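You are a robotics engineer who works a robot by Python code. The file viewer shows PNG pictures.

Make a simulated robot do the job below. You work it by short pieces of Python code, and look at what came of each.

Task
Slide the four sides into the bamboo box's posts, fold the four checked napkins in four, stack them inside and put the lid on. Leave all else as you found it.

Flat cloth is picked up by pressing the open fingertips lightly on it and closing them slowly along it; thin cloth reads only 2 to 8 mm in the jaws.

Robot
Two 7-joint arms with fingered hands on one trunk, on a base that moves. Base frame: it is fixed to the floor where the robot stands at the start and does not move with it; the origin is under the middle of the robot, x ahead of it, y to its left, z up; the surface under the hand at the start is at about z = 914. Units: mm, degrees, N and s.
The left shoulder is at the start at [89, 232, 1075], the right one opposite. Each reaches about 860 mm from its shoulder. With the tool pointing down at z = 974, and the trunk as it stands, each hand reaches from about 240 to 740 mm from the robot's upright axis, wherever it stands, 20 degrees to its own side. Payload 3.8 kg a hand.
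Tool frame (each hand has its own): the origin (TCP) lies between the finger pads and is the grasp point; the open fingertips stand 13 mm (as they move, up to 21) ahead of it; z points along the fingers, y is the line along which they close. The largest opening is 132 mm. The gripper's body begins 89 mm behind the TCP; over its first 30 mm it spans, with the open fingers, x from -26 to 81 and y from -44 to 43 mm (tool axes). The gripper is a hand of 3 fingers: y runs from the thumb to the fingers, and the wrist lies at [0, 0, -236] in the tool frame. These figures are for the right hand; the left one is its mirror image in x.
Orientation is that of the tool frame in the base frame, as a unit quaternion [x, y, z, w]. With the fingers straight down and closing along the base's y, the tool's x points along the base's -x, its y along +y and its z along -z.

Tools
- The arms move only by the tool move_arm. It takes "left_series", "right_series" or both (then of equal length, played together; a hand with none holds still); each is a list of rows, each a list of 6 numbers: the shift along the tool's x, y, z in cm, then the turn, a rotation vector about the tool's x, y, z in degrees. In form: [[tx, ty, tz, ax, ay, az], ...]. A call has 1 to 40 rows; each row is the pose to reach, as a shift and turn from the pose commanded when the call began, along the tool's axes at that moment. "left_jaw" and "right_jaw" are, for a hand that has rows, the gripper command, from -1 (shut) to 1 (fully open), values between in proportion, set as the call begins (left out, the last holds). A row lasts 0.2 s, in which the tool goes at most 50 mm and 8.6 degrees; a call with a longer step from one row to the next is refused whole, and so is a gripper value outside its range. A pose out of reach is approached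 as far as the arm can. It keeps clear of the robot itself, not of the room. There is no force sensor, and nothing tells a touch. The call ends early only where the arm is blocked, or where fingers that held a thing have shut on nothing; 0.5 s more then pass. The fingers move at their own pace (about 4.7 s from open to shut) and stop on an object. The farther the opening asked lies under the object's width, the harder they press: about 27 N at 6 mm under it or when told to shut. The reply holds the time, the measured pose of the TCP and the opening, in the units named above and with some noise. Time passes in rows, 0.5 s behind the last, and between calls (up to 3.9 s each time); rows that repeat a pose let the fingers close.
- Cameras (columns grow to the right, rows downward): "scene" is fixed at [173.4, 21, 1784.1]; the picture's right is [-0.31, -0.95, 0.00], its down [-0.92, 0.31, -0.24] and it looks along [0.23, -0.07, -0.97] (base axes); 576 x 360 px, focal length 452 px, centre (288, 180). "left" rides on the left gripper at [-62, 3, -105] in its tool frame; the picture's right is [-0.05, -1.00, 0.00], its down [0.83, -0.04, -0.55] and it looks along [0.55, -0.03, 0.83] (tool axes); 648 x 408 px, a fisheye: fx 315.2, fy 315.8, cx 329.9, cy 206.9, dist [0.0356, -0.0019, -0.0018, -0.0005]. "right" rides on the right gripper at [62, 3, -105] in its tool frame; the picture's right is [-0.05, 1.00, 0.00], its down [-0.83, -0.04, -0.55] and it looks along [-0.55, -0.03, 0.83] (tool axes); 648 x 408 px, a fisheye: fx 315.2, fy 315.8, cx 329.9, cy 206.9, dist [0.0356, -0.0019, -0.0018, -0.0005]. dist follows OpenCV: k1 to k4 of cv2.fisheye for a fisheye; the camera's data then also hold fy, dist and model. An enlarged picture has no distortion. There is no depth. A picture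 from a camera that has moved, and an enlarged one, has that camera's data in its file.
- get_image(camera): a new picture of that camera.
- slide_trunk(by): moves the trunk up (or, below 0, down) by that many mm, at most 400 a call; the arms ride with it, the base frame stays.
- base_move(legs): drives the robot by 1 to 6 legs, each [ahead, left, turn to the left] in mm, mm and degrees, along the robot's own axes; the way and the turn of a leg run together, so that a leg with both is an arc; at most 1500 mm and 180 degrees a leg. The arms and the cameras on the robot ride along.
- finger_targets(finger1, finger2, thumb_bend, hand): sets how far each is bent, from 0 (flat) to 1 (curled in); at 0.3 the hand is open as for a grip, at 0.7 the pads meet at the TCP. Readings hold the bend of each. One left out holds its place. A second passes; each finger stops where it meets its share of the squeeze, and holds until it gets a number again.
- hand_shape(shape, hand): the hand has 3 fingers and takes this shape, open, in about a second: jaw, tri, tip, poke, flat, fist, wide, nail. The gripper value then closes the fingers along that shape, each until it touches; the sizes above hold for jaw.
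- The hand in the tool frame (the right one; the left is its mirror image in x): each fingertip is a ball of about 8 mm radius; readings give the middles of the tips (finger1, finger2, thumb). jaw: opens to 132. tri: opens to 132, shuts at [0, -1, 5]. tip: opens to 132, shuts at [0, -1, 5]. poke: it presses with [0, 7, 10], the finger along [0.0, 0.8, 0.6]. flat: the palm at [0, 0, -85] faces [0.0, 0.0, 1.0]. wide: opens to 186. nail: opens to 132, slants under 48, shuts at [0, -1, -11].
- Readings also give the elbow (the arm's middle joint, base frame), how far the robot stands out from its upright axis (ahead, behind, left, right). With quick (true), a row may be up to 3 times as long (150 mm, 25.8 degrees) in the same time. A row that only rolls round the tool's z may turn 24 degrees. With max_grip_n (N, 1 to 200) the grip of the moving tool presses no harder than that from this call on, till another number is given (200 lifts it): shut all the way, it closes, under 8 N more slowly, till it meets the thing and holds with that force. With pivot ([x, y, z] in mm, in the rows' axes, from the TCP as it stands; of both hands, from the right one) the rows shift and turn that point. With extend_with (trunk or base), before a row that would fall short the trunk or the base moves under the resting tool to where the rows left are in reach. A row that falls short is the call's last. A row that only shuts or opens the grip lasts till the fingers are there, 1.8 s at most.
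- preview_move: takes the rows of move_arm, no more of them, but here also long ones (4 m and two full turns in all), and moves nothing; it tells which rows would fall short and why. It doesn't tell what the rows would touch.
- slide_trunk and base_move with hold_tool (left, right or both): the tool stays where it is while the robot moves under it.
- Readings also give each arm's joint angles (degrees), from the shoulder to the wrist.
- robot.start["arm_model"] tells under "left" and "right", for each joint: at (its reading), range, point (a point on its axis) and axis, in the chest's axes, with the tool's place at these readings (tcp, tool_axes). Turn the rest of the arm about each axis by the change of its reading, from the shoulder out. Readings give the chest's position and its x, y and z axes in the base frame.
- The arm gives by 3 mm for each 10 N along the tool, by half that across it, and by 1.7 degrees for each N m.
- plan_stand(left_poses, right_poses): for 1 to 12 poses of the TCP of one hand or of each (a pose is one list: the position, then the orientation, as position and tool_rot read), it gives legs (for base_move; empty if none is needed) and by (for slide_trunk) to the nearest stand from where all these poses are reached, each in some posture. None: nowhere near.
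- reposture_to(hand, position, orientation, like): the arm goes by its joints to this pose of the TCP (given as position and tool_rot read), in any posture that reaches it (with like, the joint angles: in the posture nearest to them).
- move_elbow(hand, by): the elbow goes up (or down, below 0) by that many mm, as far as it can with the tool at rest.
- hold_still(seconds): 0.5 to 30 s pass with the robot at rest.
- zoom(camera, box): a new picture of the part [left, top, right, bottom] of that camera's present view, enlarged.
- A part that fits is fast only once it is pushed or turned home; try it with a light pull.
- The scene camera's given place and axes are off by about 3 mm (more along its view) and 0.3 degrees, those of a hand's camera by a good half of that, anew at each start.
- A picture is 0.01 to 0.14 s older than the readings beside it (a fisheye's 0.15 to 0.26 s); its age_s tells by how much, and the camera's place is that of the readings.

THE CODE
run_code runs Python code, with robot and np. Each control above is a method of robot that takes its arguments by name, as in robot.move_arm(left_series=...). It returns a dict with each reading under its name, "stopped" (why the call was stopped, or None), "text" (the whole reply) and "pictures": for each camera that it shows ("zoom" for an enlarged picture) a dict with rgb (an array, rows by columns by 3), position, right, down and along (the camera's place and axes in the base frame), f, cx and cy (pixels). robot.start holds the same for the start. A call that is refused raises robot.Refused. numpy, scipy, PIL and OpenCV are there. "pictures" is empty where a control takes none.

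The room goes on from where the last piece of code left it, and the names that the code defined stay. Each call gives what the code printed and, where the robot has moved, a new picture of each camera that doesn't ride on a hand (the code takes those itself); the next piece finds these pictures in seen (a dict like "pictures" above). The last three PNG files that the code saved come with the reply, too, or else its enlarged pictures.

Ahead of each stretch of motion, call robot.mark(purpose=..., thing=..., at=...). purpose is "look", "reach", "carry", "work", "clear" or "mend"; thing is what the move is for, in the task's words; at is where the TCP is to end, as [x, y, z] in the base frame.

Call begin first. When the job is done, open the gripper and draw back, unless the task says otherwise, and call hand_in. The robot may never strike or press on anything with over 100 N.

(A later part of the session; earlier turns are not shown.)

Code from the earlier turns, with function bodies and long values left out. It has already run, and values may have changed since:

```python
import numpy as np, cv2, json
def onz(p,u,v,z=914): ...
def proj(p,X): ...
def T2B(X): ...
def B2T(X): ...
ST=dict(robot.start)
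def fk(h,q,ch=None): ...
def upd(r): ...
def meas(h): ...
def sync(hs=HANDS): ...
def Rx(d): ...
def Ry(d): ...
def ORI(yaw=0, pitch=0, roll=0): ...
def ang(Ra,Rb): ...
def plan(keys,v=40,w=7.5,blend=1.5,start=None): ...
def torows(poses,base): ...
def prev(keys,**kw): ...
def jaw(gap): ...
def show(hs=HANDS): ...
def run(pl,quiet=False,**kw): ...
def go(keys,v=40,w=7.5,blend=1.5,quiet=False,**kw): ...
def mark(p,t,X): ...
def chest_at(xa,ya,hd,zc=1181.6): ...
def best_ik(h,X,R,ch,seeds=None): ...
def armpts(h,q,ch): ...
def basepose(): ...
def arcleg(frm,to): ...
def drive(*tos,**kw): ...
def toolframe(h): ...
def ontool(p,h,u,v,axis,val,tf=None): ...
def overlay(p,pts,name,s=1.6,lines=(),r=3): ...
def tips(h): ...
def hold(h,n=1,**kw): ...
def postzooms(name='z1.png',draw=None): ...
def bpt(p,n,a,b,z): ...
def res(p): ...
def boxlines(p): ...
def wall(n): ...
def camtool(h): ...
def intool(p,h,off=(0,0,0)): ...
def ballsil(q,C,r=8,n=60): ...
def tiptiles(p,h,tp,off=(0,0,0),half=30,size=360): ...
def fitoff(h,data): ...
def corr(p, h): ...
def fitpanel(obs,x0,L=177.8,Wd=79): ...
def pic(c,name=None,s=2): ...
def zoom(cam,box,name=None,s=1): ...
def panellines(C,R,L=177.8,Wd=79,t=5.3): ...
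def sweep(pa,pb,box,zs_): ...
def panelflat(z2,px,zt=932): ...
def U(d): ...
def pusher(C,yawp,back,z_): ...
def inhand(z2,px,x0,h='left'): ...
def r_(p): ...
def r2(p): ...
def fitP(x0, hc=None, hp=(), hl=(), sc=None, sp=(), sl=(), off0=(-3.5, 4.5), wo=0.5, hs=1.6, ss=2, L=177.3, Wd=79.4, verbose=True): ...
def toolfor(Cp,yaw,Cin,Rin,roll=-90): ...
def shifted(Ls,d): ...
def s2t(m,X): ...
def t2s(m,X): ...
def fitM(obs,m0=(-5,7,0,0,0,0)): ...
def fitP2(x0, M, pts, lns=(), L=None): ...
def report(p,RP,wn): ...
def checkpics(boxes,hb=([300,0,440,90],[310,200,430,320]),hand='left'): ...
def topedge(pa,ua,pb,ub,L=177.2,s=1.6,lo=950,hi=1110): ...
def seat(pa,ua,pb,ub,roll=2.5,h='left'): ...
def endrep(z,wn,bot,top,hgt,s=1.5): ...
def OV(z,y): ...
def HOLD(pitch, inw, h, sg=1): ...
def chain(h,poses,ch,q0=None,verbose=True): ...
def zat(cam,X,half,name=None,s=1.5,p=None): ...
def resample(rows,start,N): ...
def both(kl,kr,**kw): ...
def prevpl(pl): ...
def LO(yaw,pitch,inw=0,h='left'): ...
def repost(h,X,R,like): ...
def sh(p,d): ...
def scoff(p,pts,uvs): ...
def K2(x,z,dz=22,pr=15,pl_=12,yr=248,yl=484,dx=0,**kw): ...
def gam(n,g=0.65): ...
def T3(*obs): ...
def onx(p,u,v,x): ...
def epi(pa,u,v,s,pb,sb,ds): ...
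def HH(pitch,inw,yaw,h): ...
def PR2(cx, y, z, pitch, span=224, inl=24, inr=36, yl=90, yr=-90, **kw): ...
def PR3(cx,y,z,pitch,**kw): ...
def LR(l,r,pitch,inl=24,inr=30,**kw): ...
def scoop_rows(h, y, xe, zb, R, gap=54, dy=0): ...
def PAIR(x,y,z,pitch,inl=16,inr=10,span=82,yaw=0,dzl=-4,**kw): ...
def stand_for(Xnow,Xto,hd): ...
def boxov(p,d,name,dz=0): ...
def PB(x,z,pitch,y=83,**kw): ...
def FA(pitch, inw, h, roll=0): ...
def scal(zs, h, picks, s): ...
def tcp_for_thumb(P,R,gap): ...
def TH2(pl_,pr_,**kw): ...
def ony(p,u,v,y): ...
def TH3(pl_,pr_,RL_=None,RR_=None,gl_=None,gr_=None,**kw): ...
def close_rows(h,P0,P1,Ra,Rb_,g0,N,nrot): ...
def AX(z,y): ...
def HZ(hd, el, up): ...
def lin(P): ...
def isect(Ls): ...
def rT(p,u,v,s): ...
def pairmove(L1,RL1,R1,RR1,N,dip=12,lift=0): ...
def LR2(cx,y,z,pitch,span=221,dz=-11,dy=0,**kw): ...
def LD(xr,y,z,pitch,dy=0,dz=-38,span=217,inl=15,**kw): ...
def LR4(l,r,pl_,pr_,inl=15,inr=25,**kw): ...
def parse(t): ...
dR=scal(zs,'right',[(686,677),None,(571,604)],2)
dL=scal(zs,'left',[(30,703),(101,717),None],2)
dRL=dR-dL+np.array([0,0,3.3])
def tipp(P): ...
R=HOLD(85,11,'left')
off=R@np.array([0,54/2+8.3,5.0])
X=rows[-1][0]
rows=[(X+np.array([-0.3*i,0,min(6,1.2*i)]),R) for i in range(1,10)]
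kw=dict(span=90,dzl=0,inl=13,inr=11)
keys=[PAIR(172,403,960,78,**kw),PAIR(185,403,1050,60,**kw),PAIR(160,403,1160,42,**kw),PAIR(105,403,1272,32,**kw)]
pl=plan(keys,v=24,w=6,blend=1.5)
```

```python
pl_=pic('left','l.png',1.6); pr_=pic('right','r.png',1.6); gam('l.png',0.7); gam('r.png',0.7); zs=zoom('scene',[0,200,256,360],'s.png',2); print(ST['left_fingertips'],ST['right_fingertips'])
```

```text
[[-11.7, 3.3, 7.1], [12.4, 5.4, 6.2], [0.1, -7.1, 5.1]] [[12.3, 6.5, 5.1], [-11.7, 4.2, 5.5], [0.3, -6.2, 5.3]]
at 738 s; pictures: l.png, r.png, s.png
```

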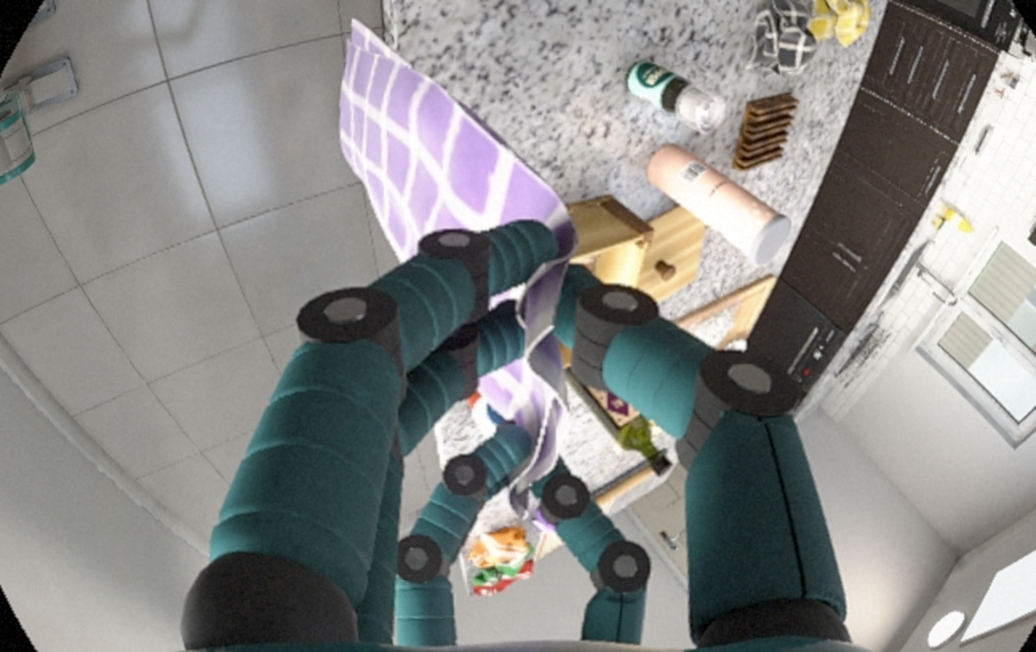

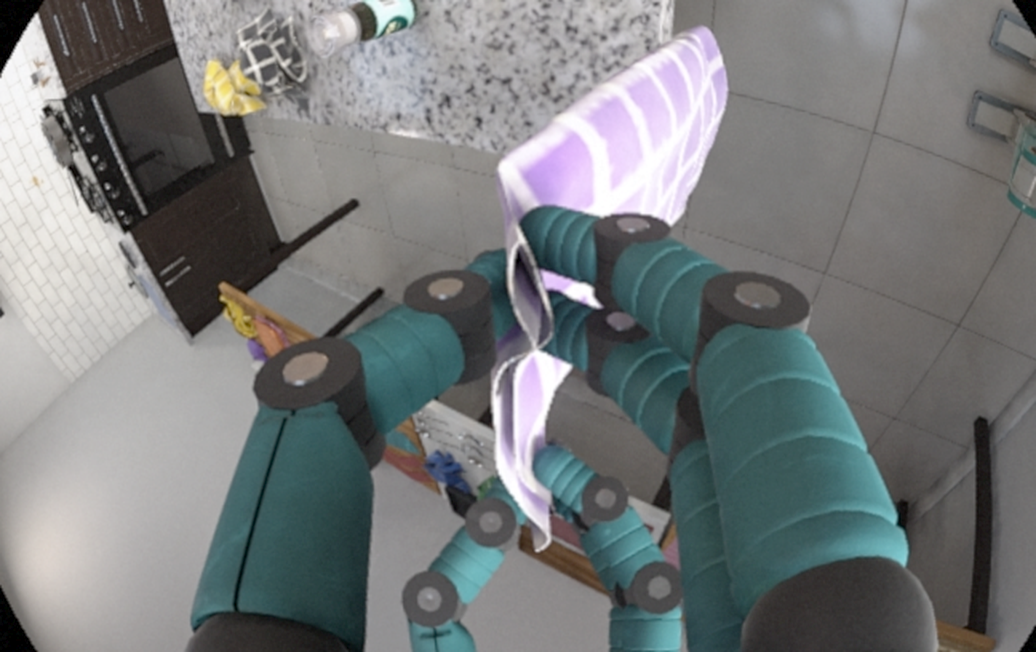

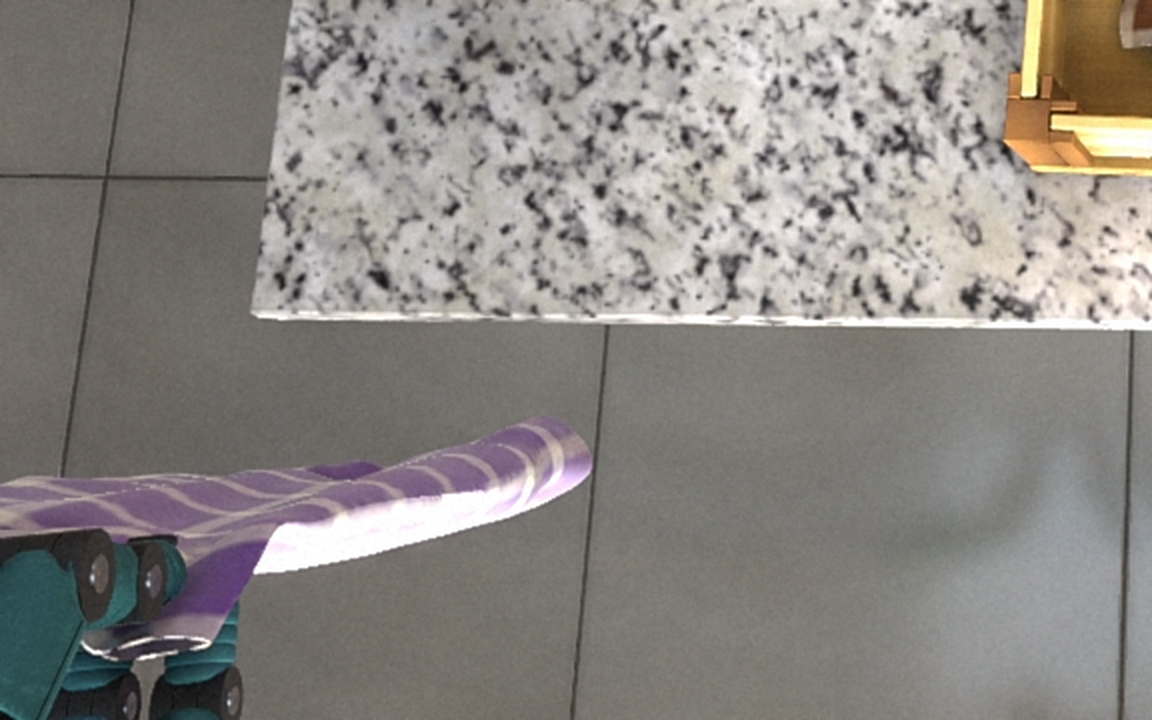

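```python
print('L hem',T3((pl_,352,18,1.6),(sh(zs,dL),380,465,2)))
print('R hem',T3((pr_,706,28,1.6),(sh(zs,dR),565,425,2)))
epi(pr_,706,28,1.6,sh(zs,dR),2,[300,320,340,360])
mid=(meas('left')[0]+dRL+meas('right')[0])/2; print(mid)
st=stand_for(mid,(295,85),0); print(st)
```

```text
L hem (array([135.1, 454.1, 939.5]), array([7.9, 7.9]))
R hem (array([144.1, 357.9, 970.3]), array([7.4, 7.4]))
    [ 119.  335. 1060.] [552. 515.]
    [ 124.  339. 1040.] [562. 499.]
    [ 128.  342. 1021.] [572. 484.]
    [ 132.  346. 1002.] [582. 470.]
[ 104.3  403.5 1271.7]
(np.float64(-242.7060548749314), np.float64(116.65062957598907), 0)
at 738 s; pictures: none, as the robot has not moved
```

```python
mark('carry','purple napkin',[290,40,1272]); drive((-248,117,0))
```

```text
stopped None base [-244.8  115.1   -0. ] chest [-210.0, 194.8, 1182.6] out [570.0, 280.0, 400.0, 430.0]
left T [ 289.4  135.1 1268.2] err [0. 0. 0.] aerr 0.0 gap 0.0 q [ 118   48  -66   86   92  -84 -116] elb [  51.  444. 1356.]
right T [ 293.2   42.3 1272.1] err [0. 0. 0.] aerr 0.0 gap 0.0 q [ 127   57  -81   89  102  -77 -121] elb [  12. -244. 1390.]
at 741 s; pictures: scene
```

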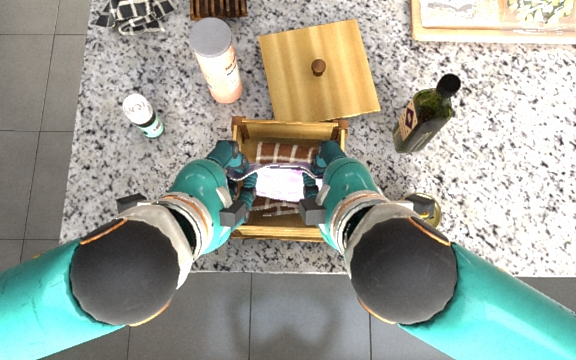

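```python
pl_=pic('left'); pr_=pic('right'); zs=zoom('scene',[170,100,410,250],'s.png',2)
boxov(pl_,(-4,8),'l.png'); boxov(pr_,(0,5),'r.png',dz=3)
print([ (proj(sh(zs,dL),T2B(t))*2).round() for t in tips('left')],[ (proj(sh(zs,dR),T2B(t))*2).round() for t in tips('right')])
```

```text
[array([329., 345.]), array([420., 362.]), array([370., 311.])] [array([773., 359.]), array([679., 354.]), array([728., 312.])]
at 742 s; pictures: s.png, l.png, r.png
```

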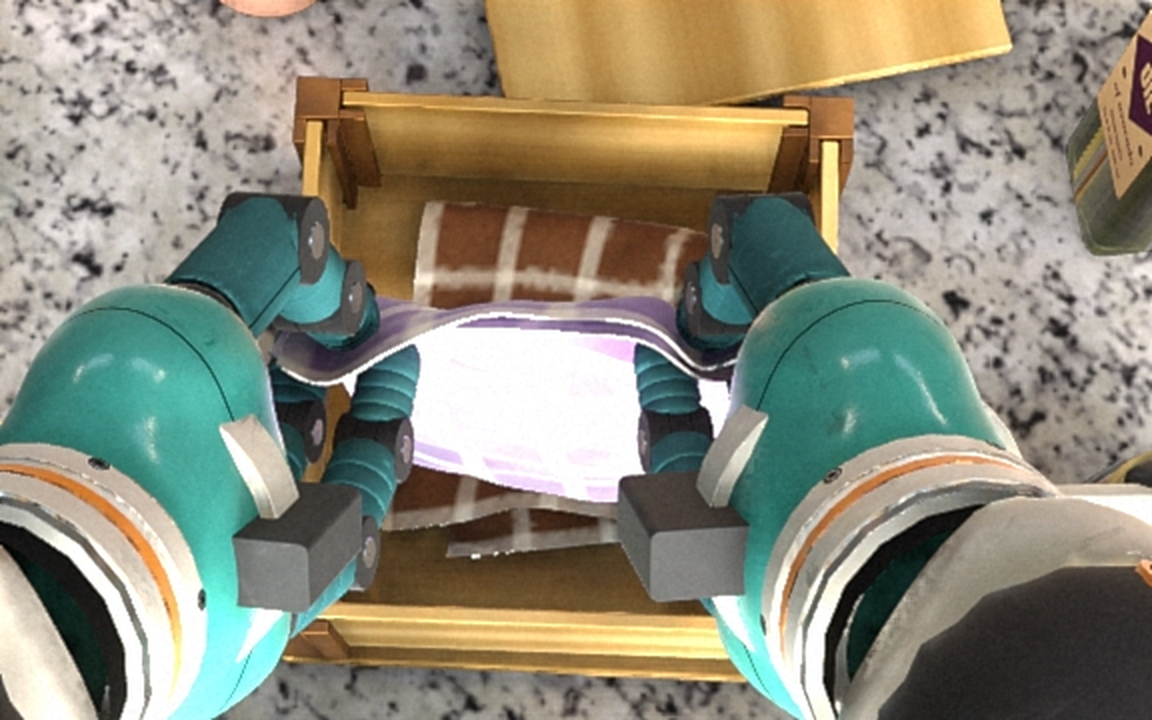

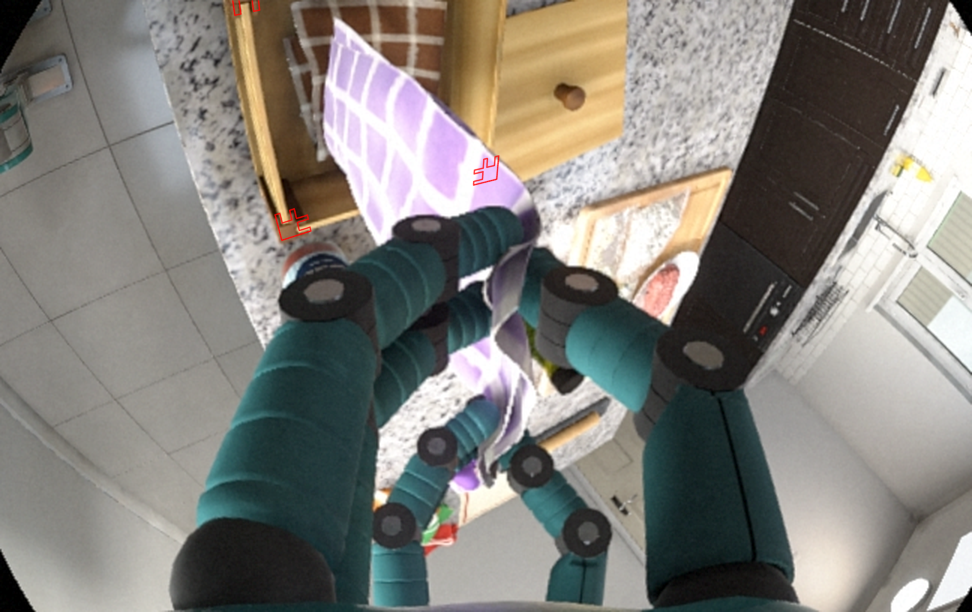

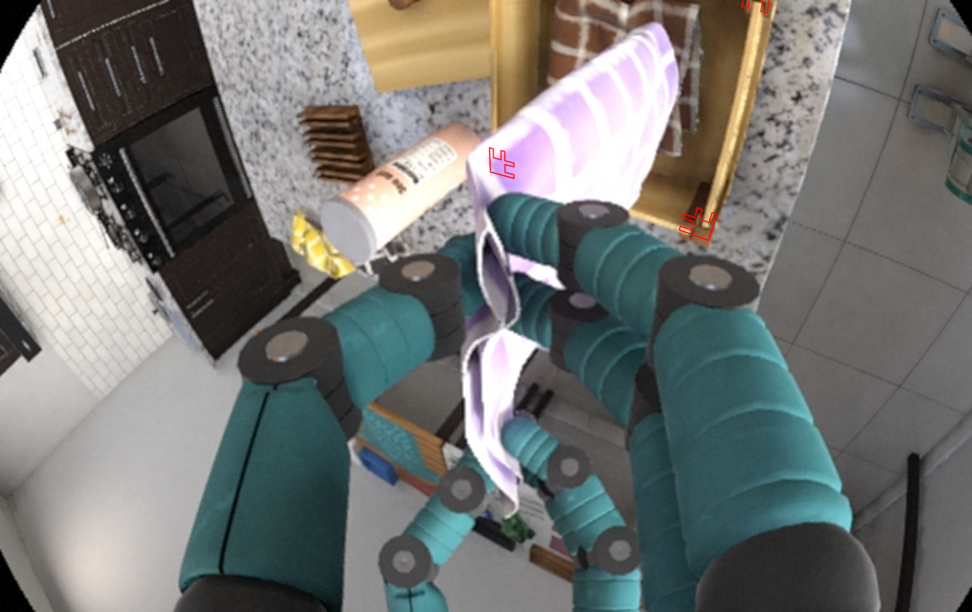

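```python
def PBX(x,z,pitch,y=84,span=90,dzl=0,inl=14,inr=10,**kw): return PAIR(x,y-(x-360)*0.03,z,pitch,span=span,yaw=-1.7,dzl=dzl,inl=inl,inr=inr,**kw)
keys=[PBX(274,1225,28),PBX(275,1197,26),PBX(292,1178,26),PBX(328,1150,28),PBX(390,1100,30),PBX(446,1053,30)]
pl=plan(keys,v=15,w=5,blend=1.0)
if prevpl(pl):
    mark('work','purple napkin',keys[-1]['right'][0]); run(pl)
```

```text
22 rows: every row is in reach
left T [ 443.2  130.9 1050.3] err [-0.6  1.7  0.6] aerr 0.3 gap 0.0 q [  98   31  -72   56   82  -63 -138] elb [ 102.  383. 1226.]
right T [ 444.    37.1 1054. ] err [-0.7  0.7  1. ] aerr 0.2 gap 0.0 q [ 104   39  -87   62   91  -59 -133] elb [  90. -183. 1266.]
at 748 s; pictures: scene
```

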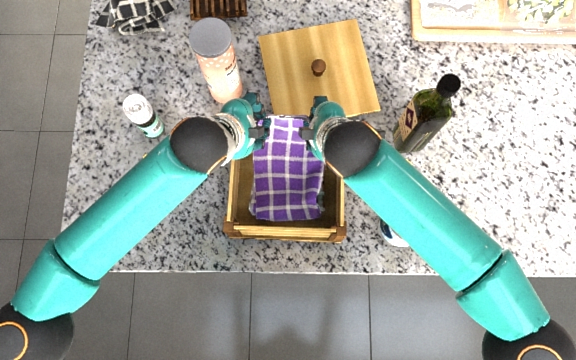

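```python
pl_=pic('left','l.png',1.6); pr_=pic('right','r.png',1.6); gam('l.png',0.7); gam('r.png',0.7); zs=zoom('scene',[170,100,410,250],'s.png',2); gam('s.png',0.75)
```

```text
at 748 s; pictures: l.png, r.png, s.png
```

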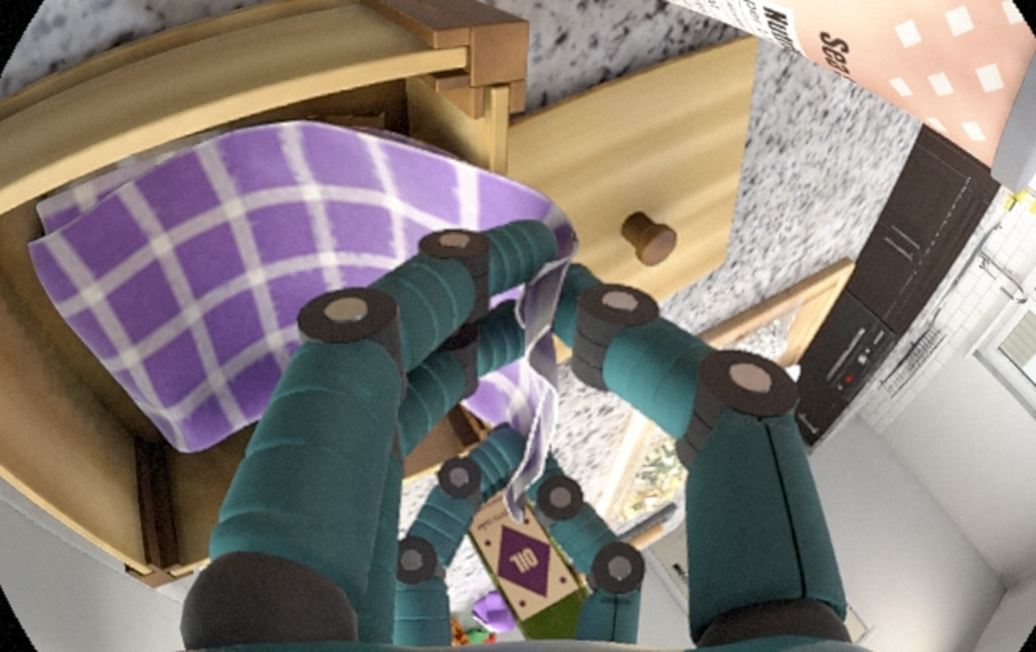

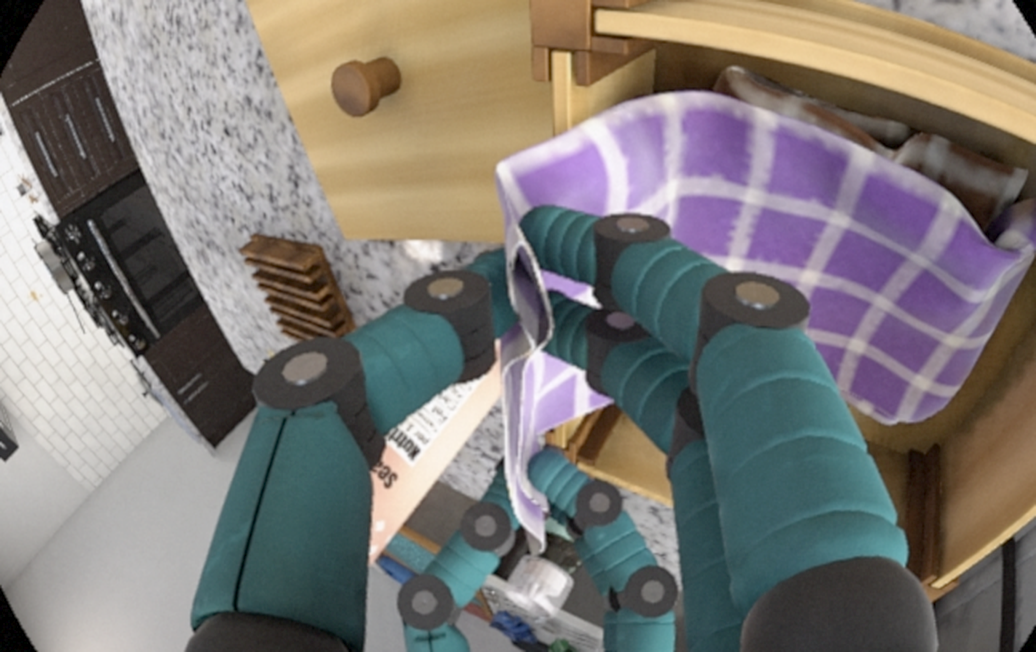

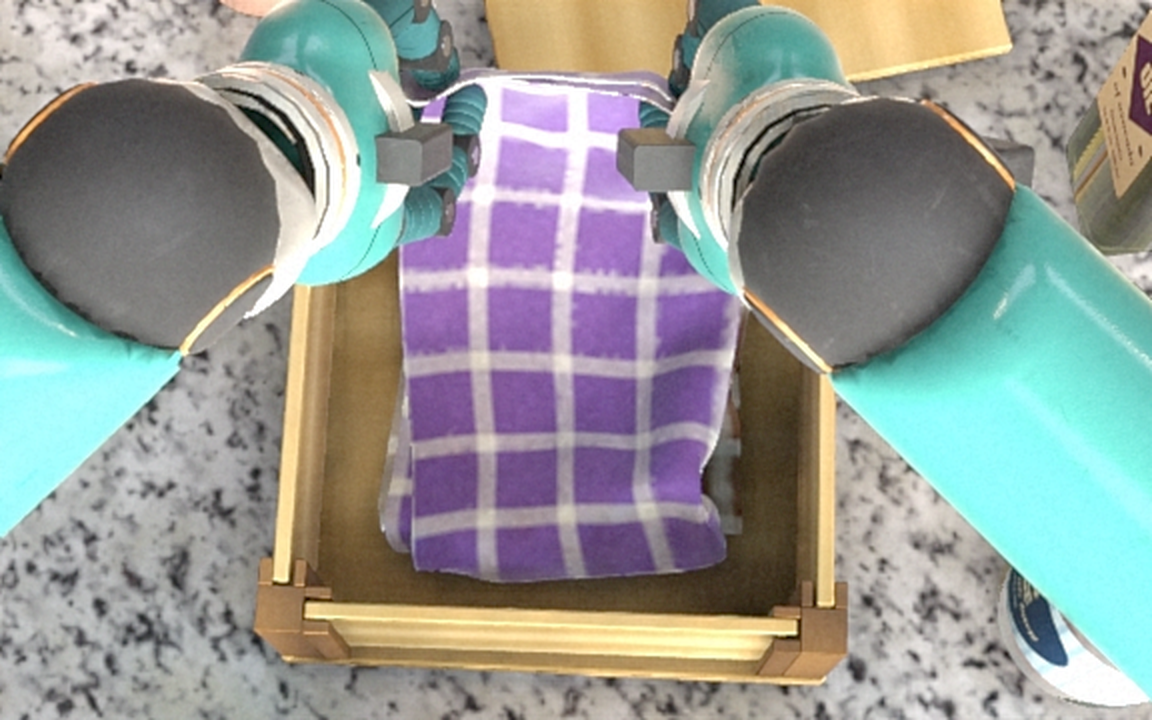

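```python
zsL=sh(zs,dL); zsR=sh(zs,dR+np.array([0,0,3]))
for a,b in [((30,245),(415,568)),((90,290),(485,520)),((155,235),(483,442)),((230,205),(480,362)),((312,195),(478,275)),((395,205),(482,197))]:
    X,e=T3((pl_,*a,1.6),(zsL,*b,2)); print('L',(X+dRL).round(),e)
for a,b in [((845,212),(645,365)),((750,190),(648,280)),((930,255),(640,438)),((980,310),(648,512))]:
    X,e=T3((pr_,*a,1.6),(zsR,*b,2)); print('R',X.round(),e)
```

```text
L [290. 140. 941.] [2.2 2.2]
L [307. 114. 950.] [0.8 0.8]
L [340. 117. 938.] [0.6 0.6]
L [374. 118. 939.] [0.2 0.2]
L [406. 119. 955.] [0.6 0.6]
L [432. 117. 976.] [1.1 1.1]
R [370.  51. 948.] [1.2 1.2]
R [406.  51. 949.] [0.4 0.4]
R [336.  53. 960.] [2.3 2.3]
R [310.  55. 972.] [4.5 4.5]
at 748 s; pictures: none, as the robot has not moved
```

```python
keys=[PBX(463,1053,30),PBX(440,1052,26),PBX(395,1036,18),PBX(356,1002,10),PBX(336,976,4)]
pl=plan(keys,v=13,w=5,blend=0.8)
if prevpl(pl):
    mark('work','purple napkin',keys[-1]['right'][0]); run(pl)
```

```text
15 rows: every row is in reach
left T [333.8 134.  973.4] err [0.  1.5 0.7] aerr 0.3 gap 0.0 q [  92   31  -70   62   95  -78 -134] elb [ 101.  397. 1196.]
right T [333.8  40.1 976.5] err [-0.8  0.4  0.5] aerr 0.3 gap 0.0 q [ 100   40  -87   67  106  -73 -133] elb [  91. -194. 1242.]
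at 751 s; pictures: scene
```

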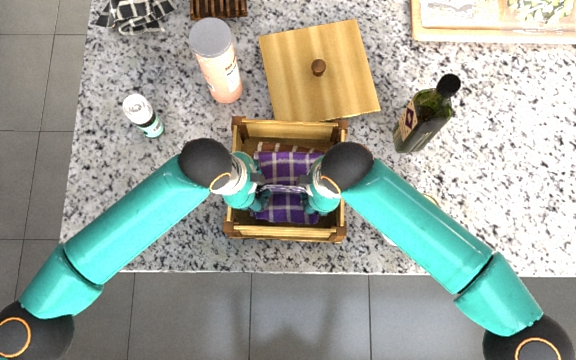

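```python
pl_=pic('left','l.png',1.6); pr_=pic('right','r.png',1.6); gam('l.png',0.7); gam('r.png',0.7); zs=zoom('scene',[190,110,390,235],'s.png',2); gam('s.png',0.75)
```

```text
at 751 s; pictures: l.png, r.png, s.png
```

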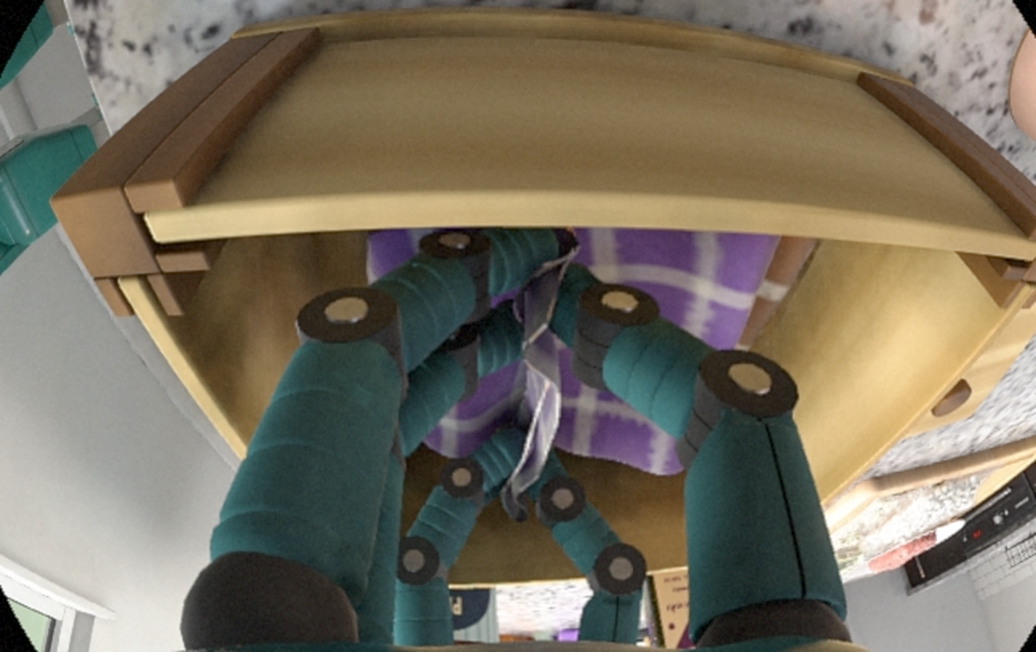

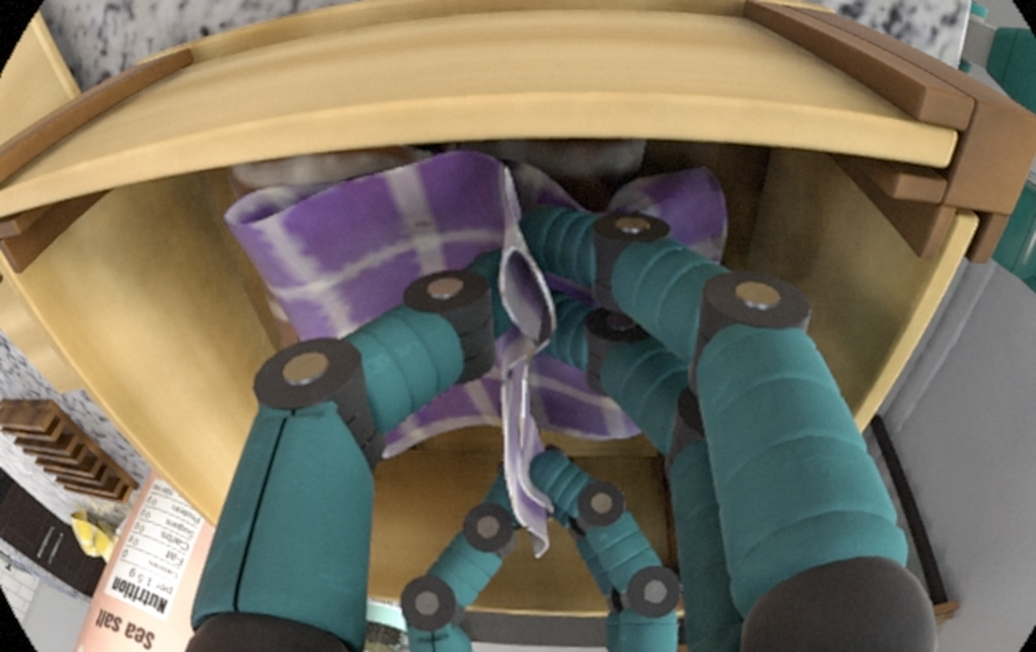

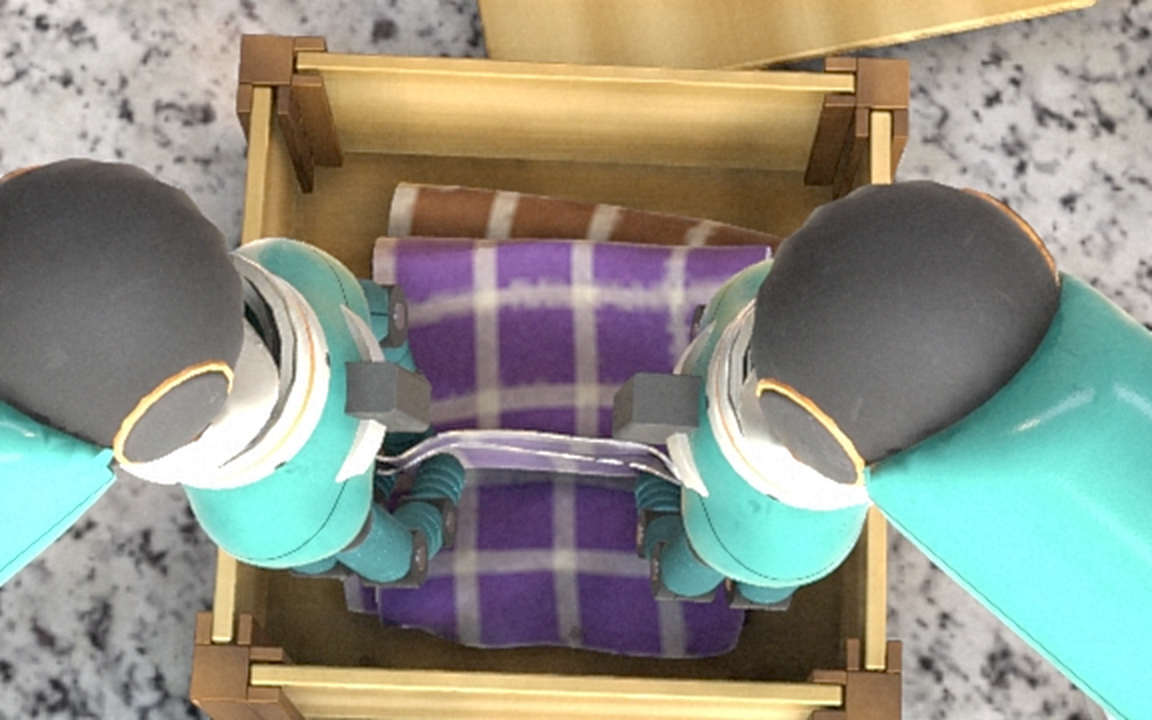

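```python
mark('work','purple napkin',[330,40,966]); go([PBX(330,966,3)],v=8,blend=0.5,quiet=True)
mark('clear','purple napkin',[325,40,1065])
keys=[PBX(330,966,3,n=2.5),PBX(329,975,3,n=2),PBX(327,1000,4,n=2),PBX(324,1065,8,n=2.5)]
go(keys,blend=0.6,left_jaw=jaw(26),right_jaw=jaw(26))
```

```text
left T [ 321.2  134.2 1061.9] err [-0.6  1.3  0.2] aerr 0.1 gap 27.4 q [ 100   37  -70   70   98  -82 -128] elb [  95.  414. 1248.]
right T [ 321.5   40.2 1065.1] err [-1.1  0.1  0.1] aerr 0.3 gap 26.8 q [ 107   45  -84   74  107  -77 -128] elb [  77. -210. 1290.]
at 756 s; pictures: scene
```

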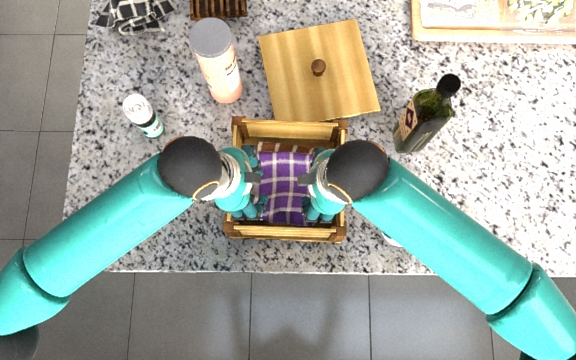

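```python
pl_=pic('left','l.png',1.6); pr_=pic('right','r.png',1.6); gam('l.png',0.7); gam('r.png',0.7); zs=zoom('scene',[190,110,390,235],'s.png',2); gam('s.png',0.75)
```

```text
at 756 s; pictures: l.png, r.png, s.png
```

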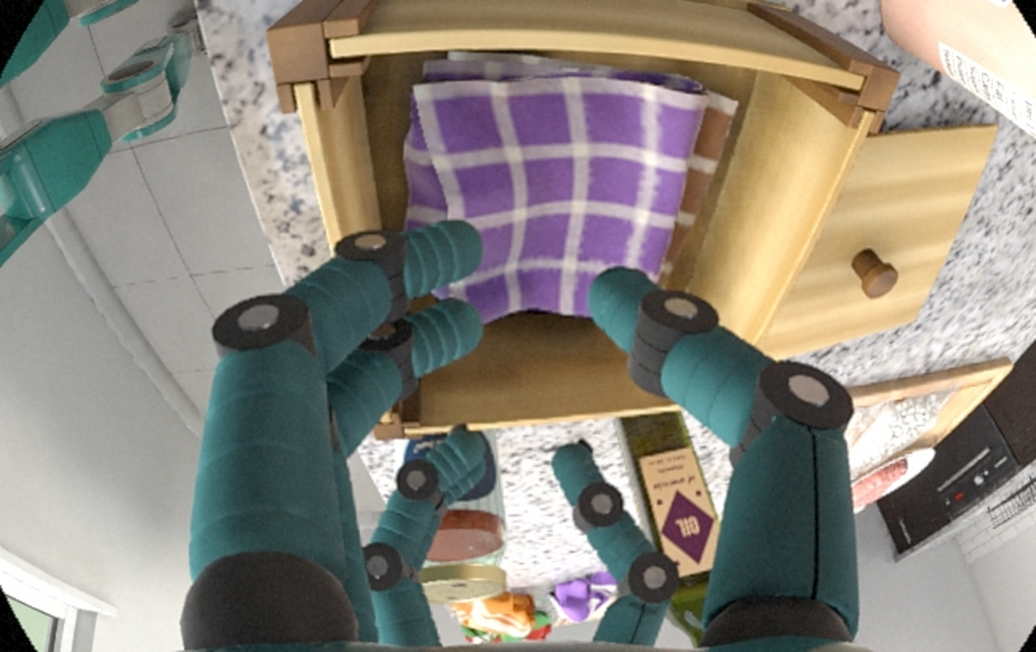

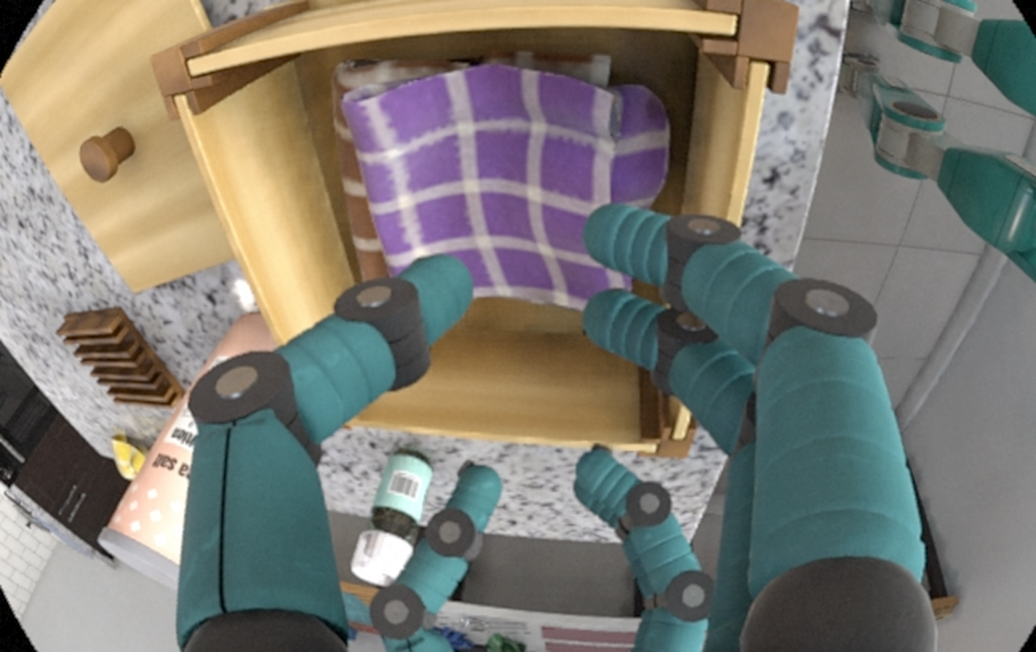

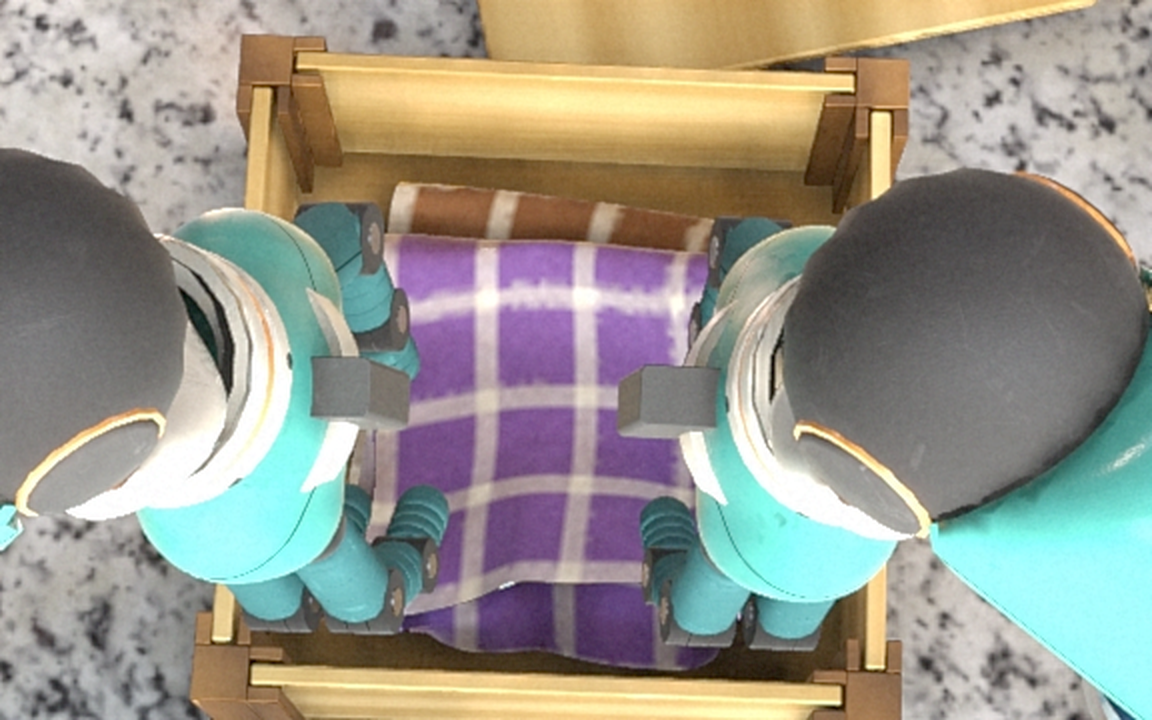

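```python
mark('clear','purple napkin',[270,10,1110])
go([dict(left=([262,195,1110],HOLD(42,14,'left')),right=([262,25,1110],HOLD(42,14,'right')))],v=22,w=7,left_jaw=jaw(44),right_jaw=jaw(44))
zb=zoom('scene',[80,0,200,75],'s2.png',2); pl_=pic('left','l.png',1.6); zs=zoom('scene',[190,110,390,235],'s.png',2); gam('s.png',0.75)
```

```text
left T [ 261.8  196.2 1110.7] err [-0.2  1.2  0.7] aerr 0.1 gap 44.2 q [ 98  63 -70 122  65 -71 -97] elb [  34.  543. 1271.]
right T [ 260.7   25.9 1110.2] err [-1.3  0.9  0.2] aerr 0.3 gap 44.4 q [111  67 -87 123  68 -60 -94] elb [  10. -311. 1323.]
at 758 s; pictures: scene, s2.png, l.png, s.png
```

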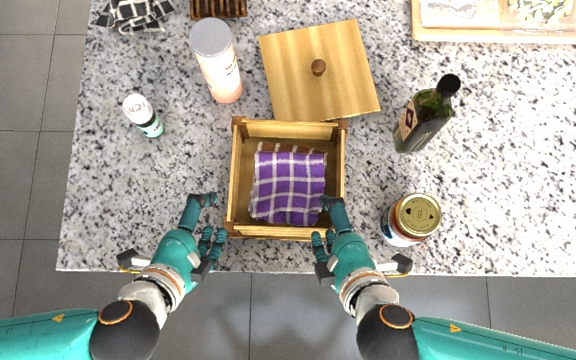

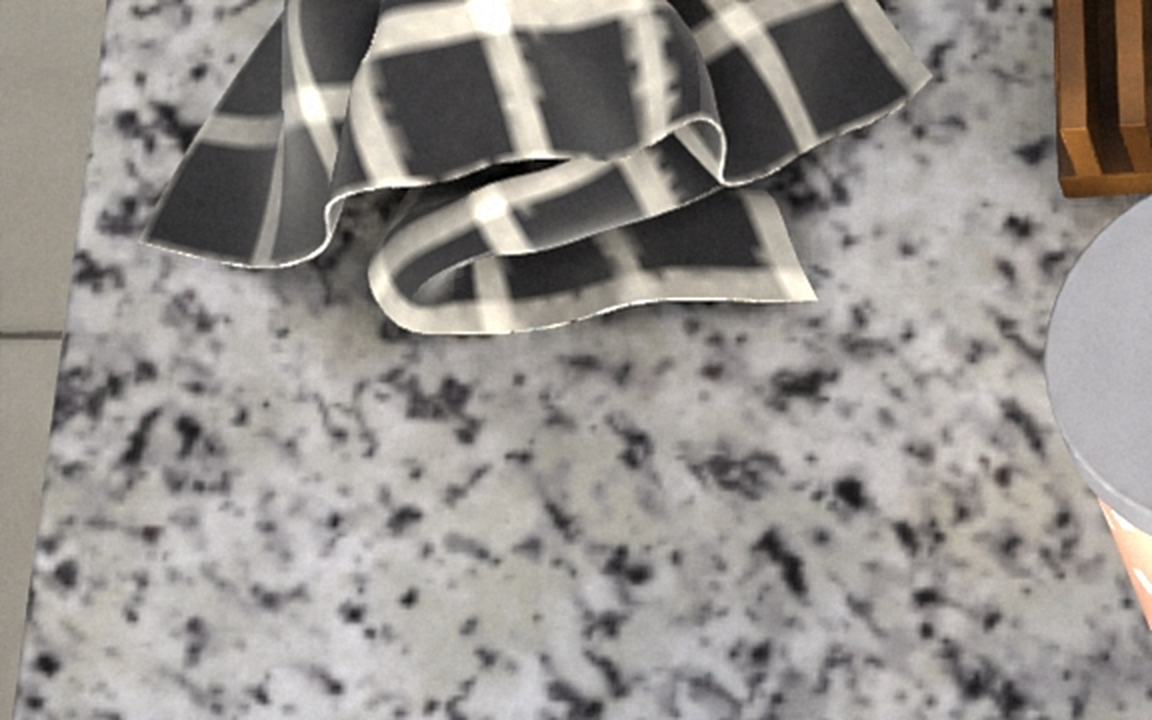

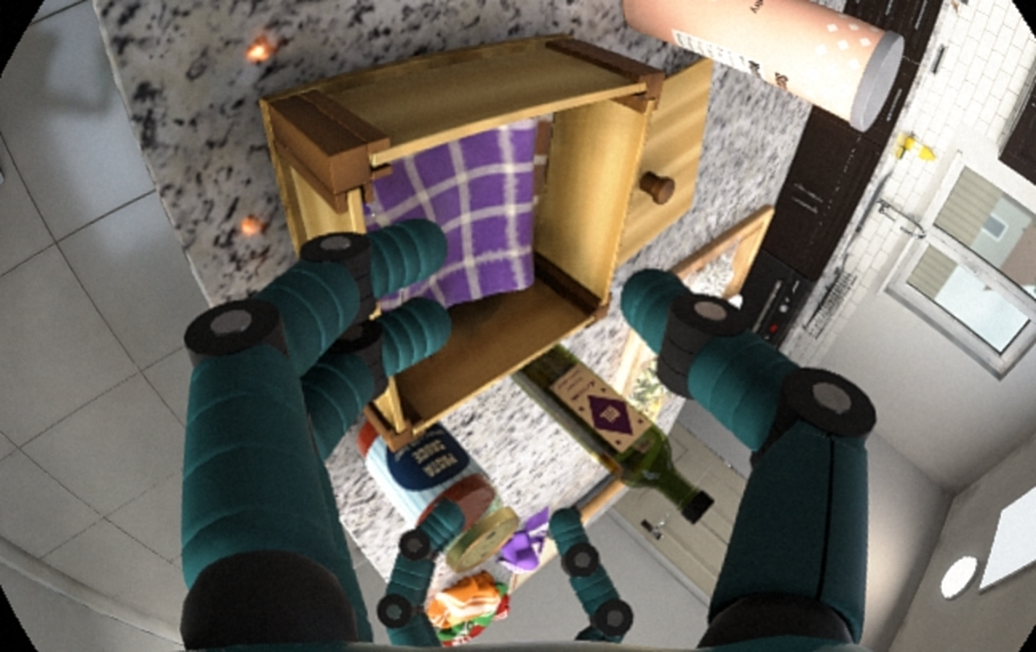

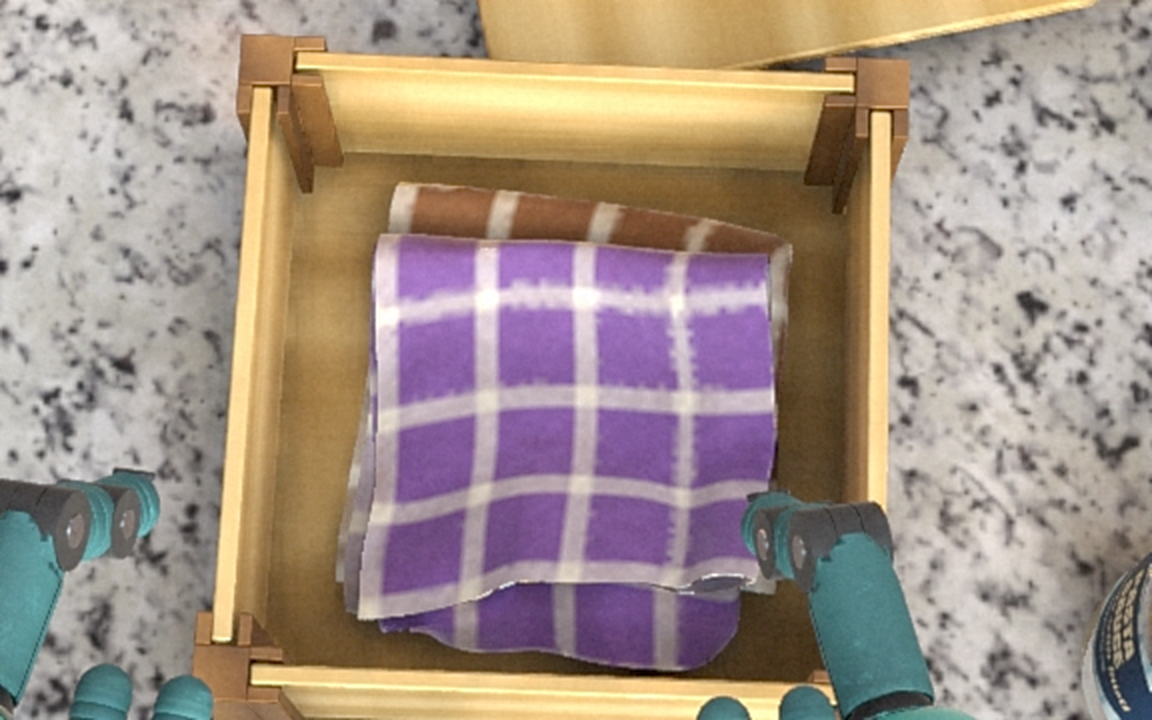

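```python
for nm,(u,v) in dict(c1=(140,242),c2=(817,300),c3=(932,75),e=(290,0),s1=(265,262),s2=(205,130)).items(): print(nm,B2T(onz(zb,u/2,v/2,916)).round())
mark('reach','black napkin',[700,540,960]); drive((-230,720,-35),(745,1072,-90))
```

```text
c1 [710. 498. 916.]
c2 [697. 345. 916.]
c3 [754. 323. 916.]
e [772. 471. 916.]
s1 [705. 470. 916.]
s2 [738. 487. 916.]
stopped None base [ 730.7 1076.7  -88.8] chest [1047.1, 799.6, 1182.2] out [550.0, 280.0, 490.0, 500.0]
left T [ 820.9  573.4 1110.7] err [0. 0. 0.] aerr 0.0 gap 44.2 q [ 98  63 -70 122  65 -71 -97] elb [1162.  808. 1271.]
right T [ 651.   569.9 1110.8] err [0. 0. 0.] aerr 0.0 gap 44.4 q [111  67 -87 123  68 -60 -94] elb [ 310.  814. 1323.]
at 772 s; pictures: scene
```

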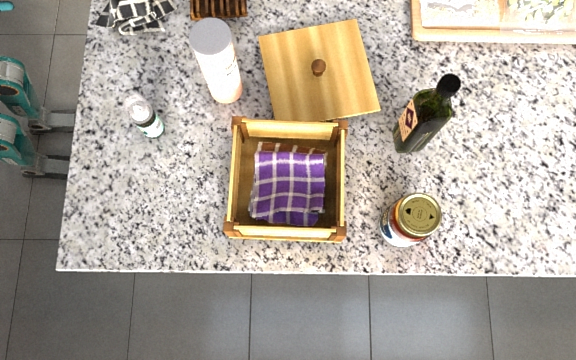

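```python
pl_=pic('left','l.png',1.6); pr_=pic('right','r.png',1.6); gam('l.png',0.8); gam('r.png',0.8)
```

```text
at 772 s; pictures: l.png, r.png
```

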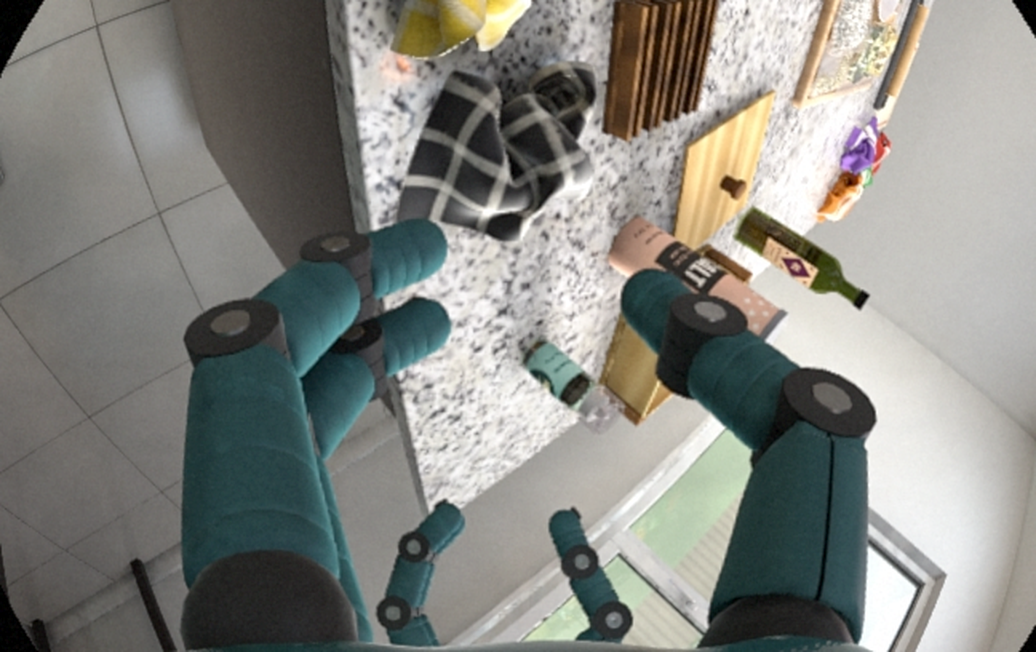

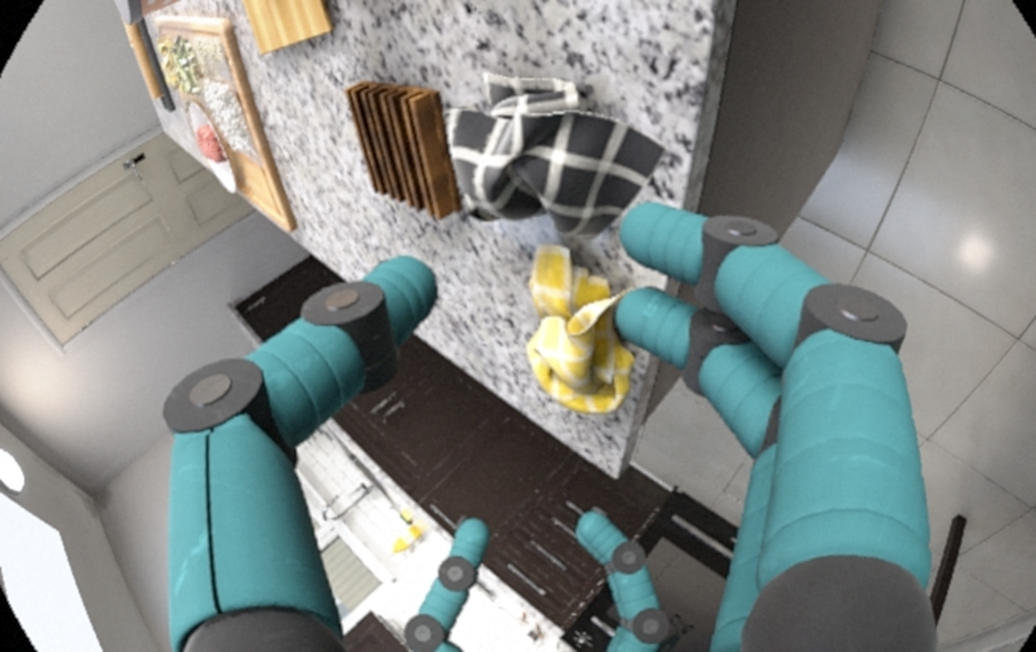

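```python
zr=zoom('right',[270,20,450,200],'r.png',1.5); gam('r.png',0.7); zl=zoom('left',[220,10,400,190],'l.png',1.5); gam('l.png',0.65); zy=zoom('right',[310,140,430,270],'y.png',1.3)
for (u,v) in [(712,30),(700,130),(688,195),(640,400),(617,478)]: print('R',B2T(onz(pr_,u/1.6,v/1.6,917.5)).round(1))
for (u,v) in [(340,0),(355,120),(372,225),(410,430),(431,510)]: print('L',B2T(onz(pl_,u/1.6,v/1.6,915)).round(1))
```

```text
R [633.2 527.  917.5]
R [691.7 528.7 917.5]
R [736.5 528.5 917.5]
R [961.6 526.2 917.5]
R [1137.1  522.9  917.5]
L [862.6 533.9 915. ]
L [793.1 532.5 915. ]
L [718.6 531.1 915. ]
L [472.1 532.3 915. ]
L [262.9 530.  915. ]
at 772 s; pictures: r.png, l.png, y.png
```

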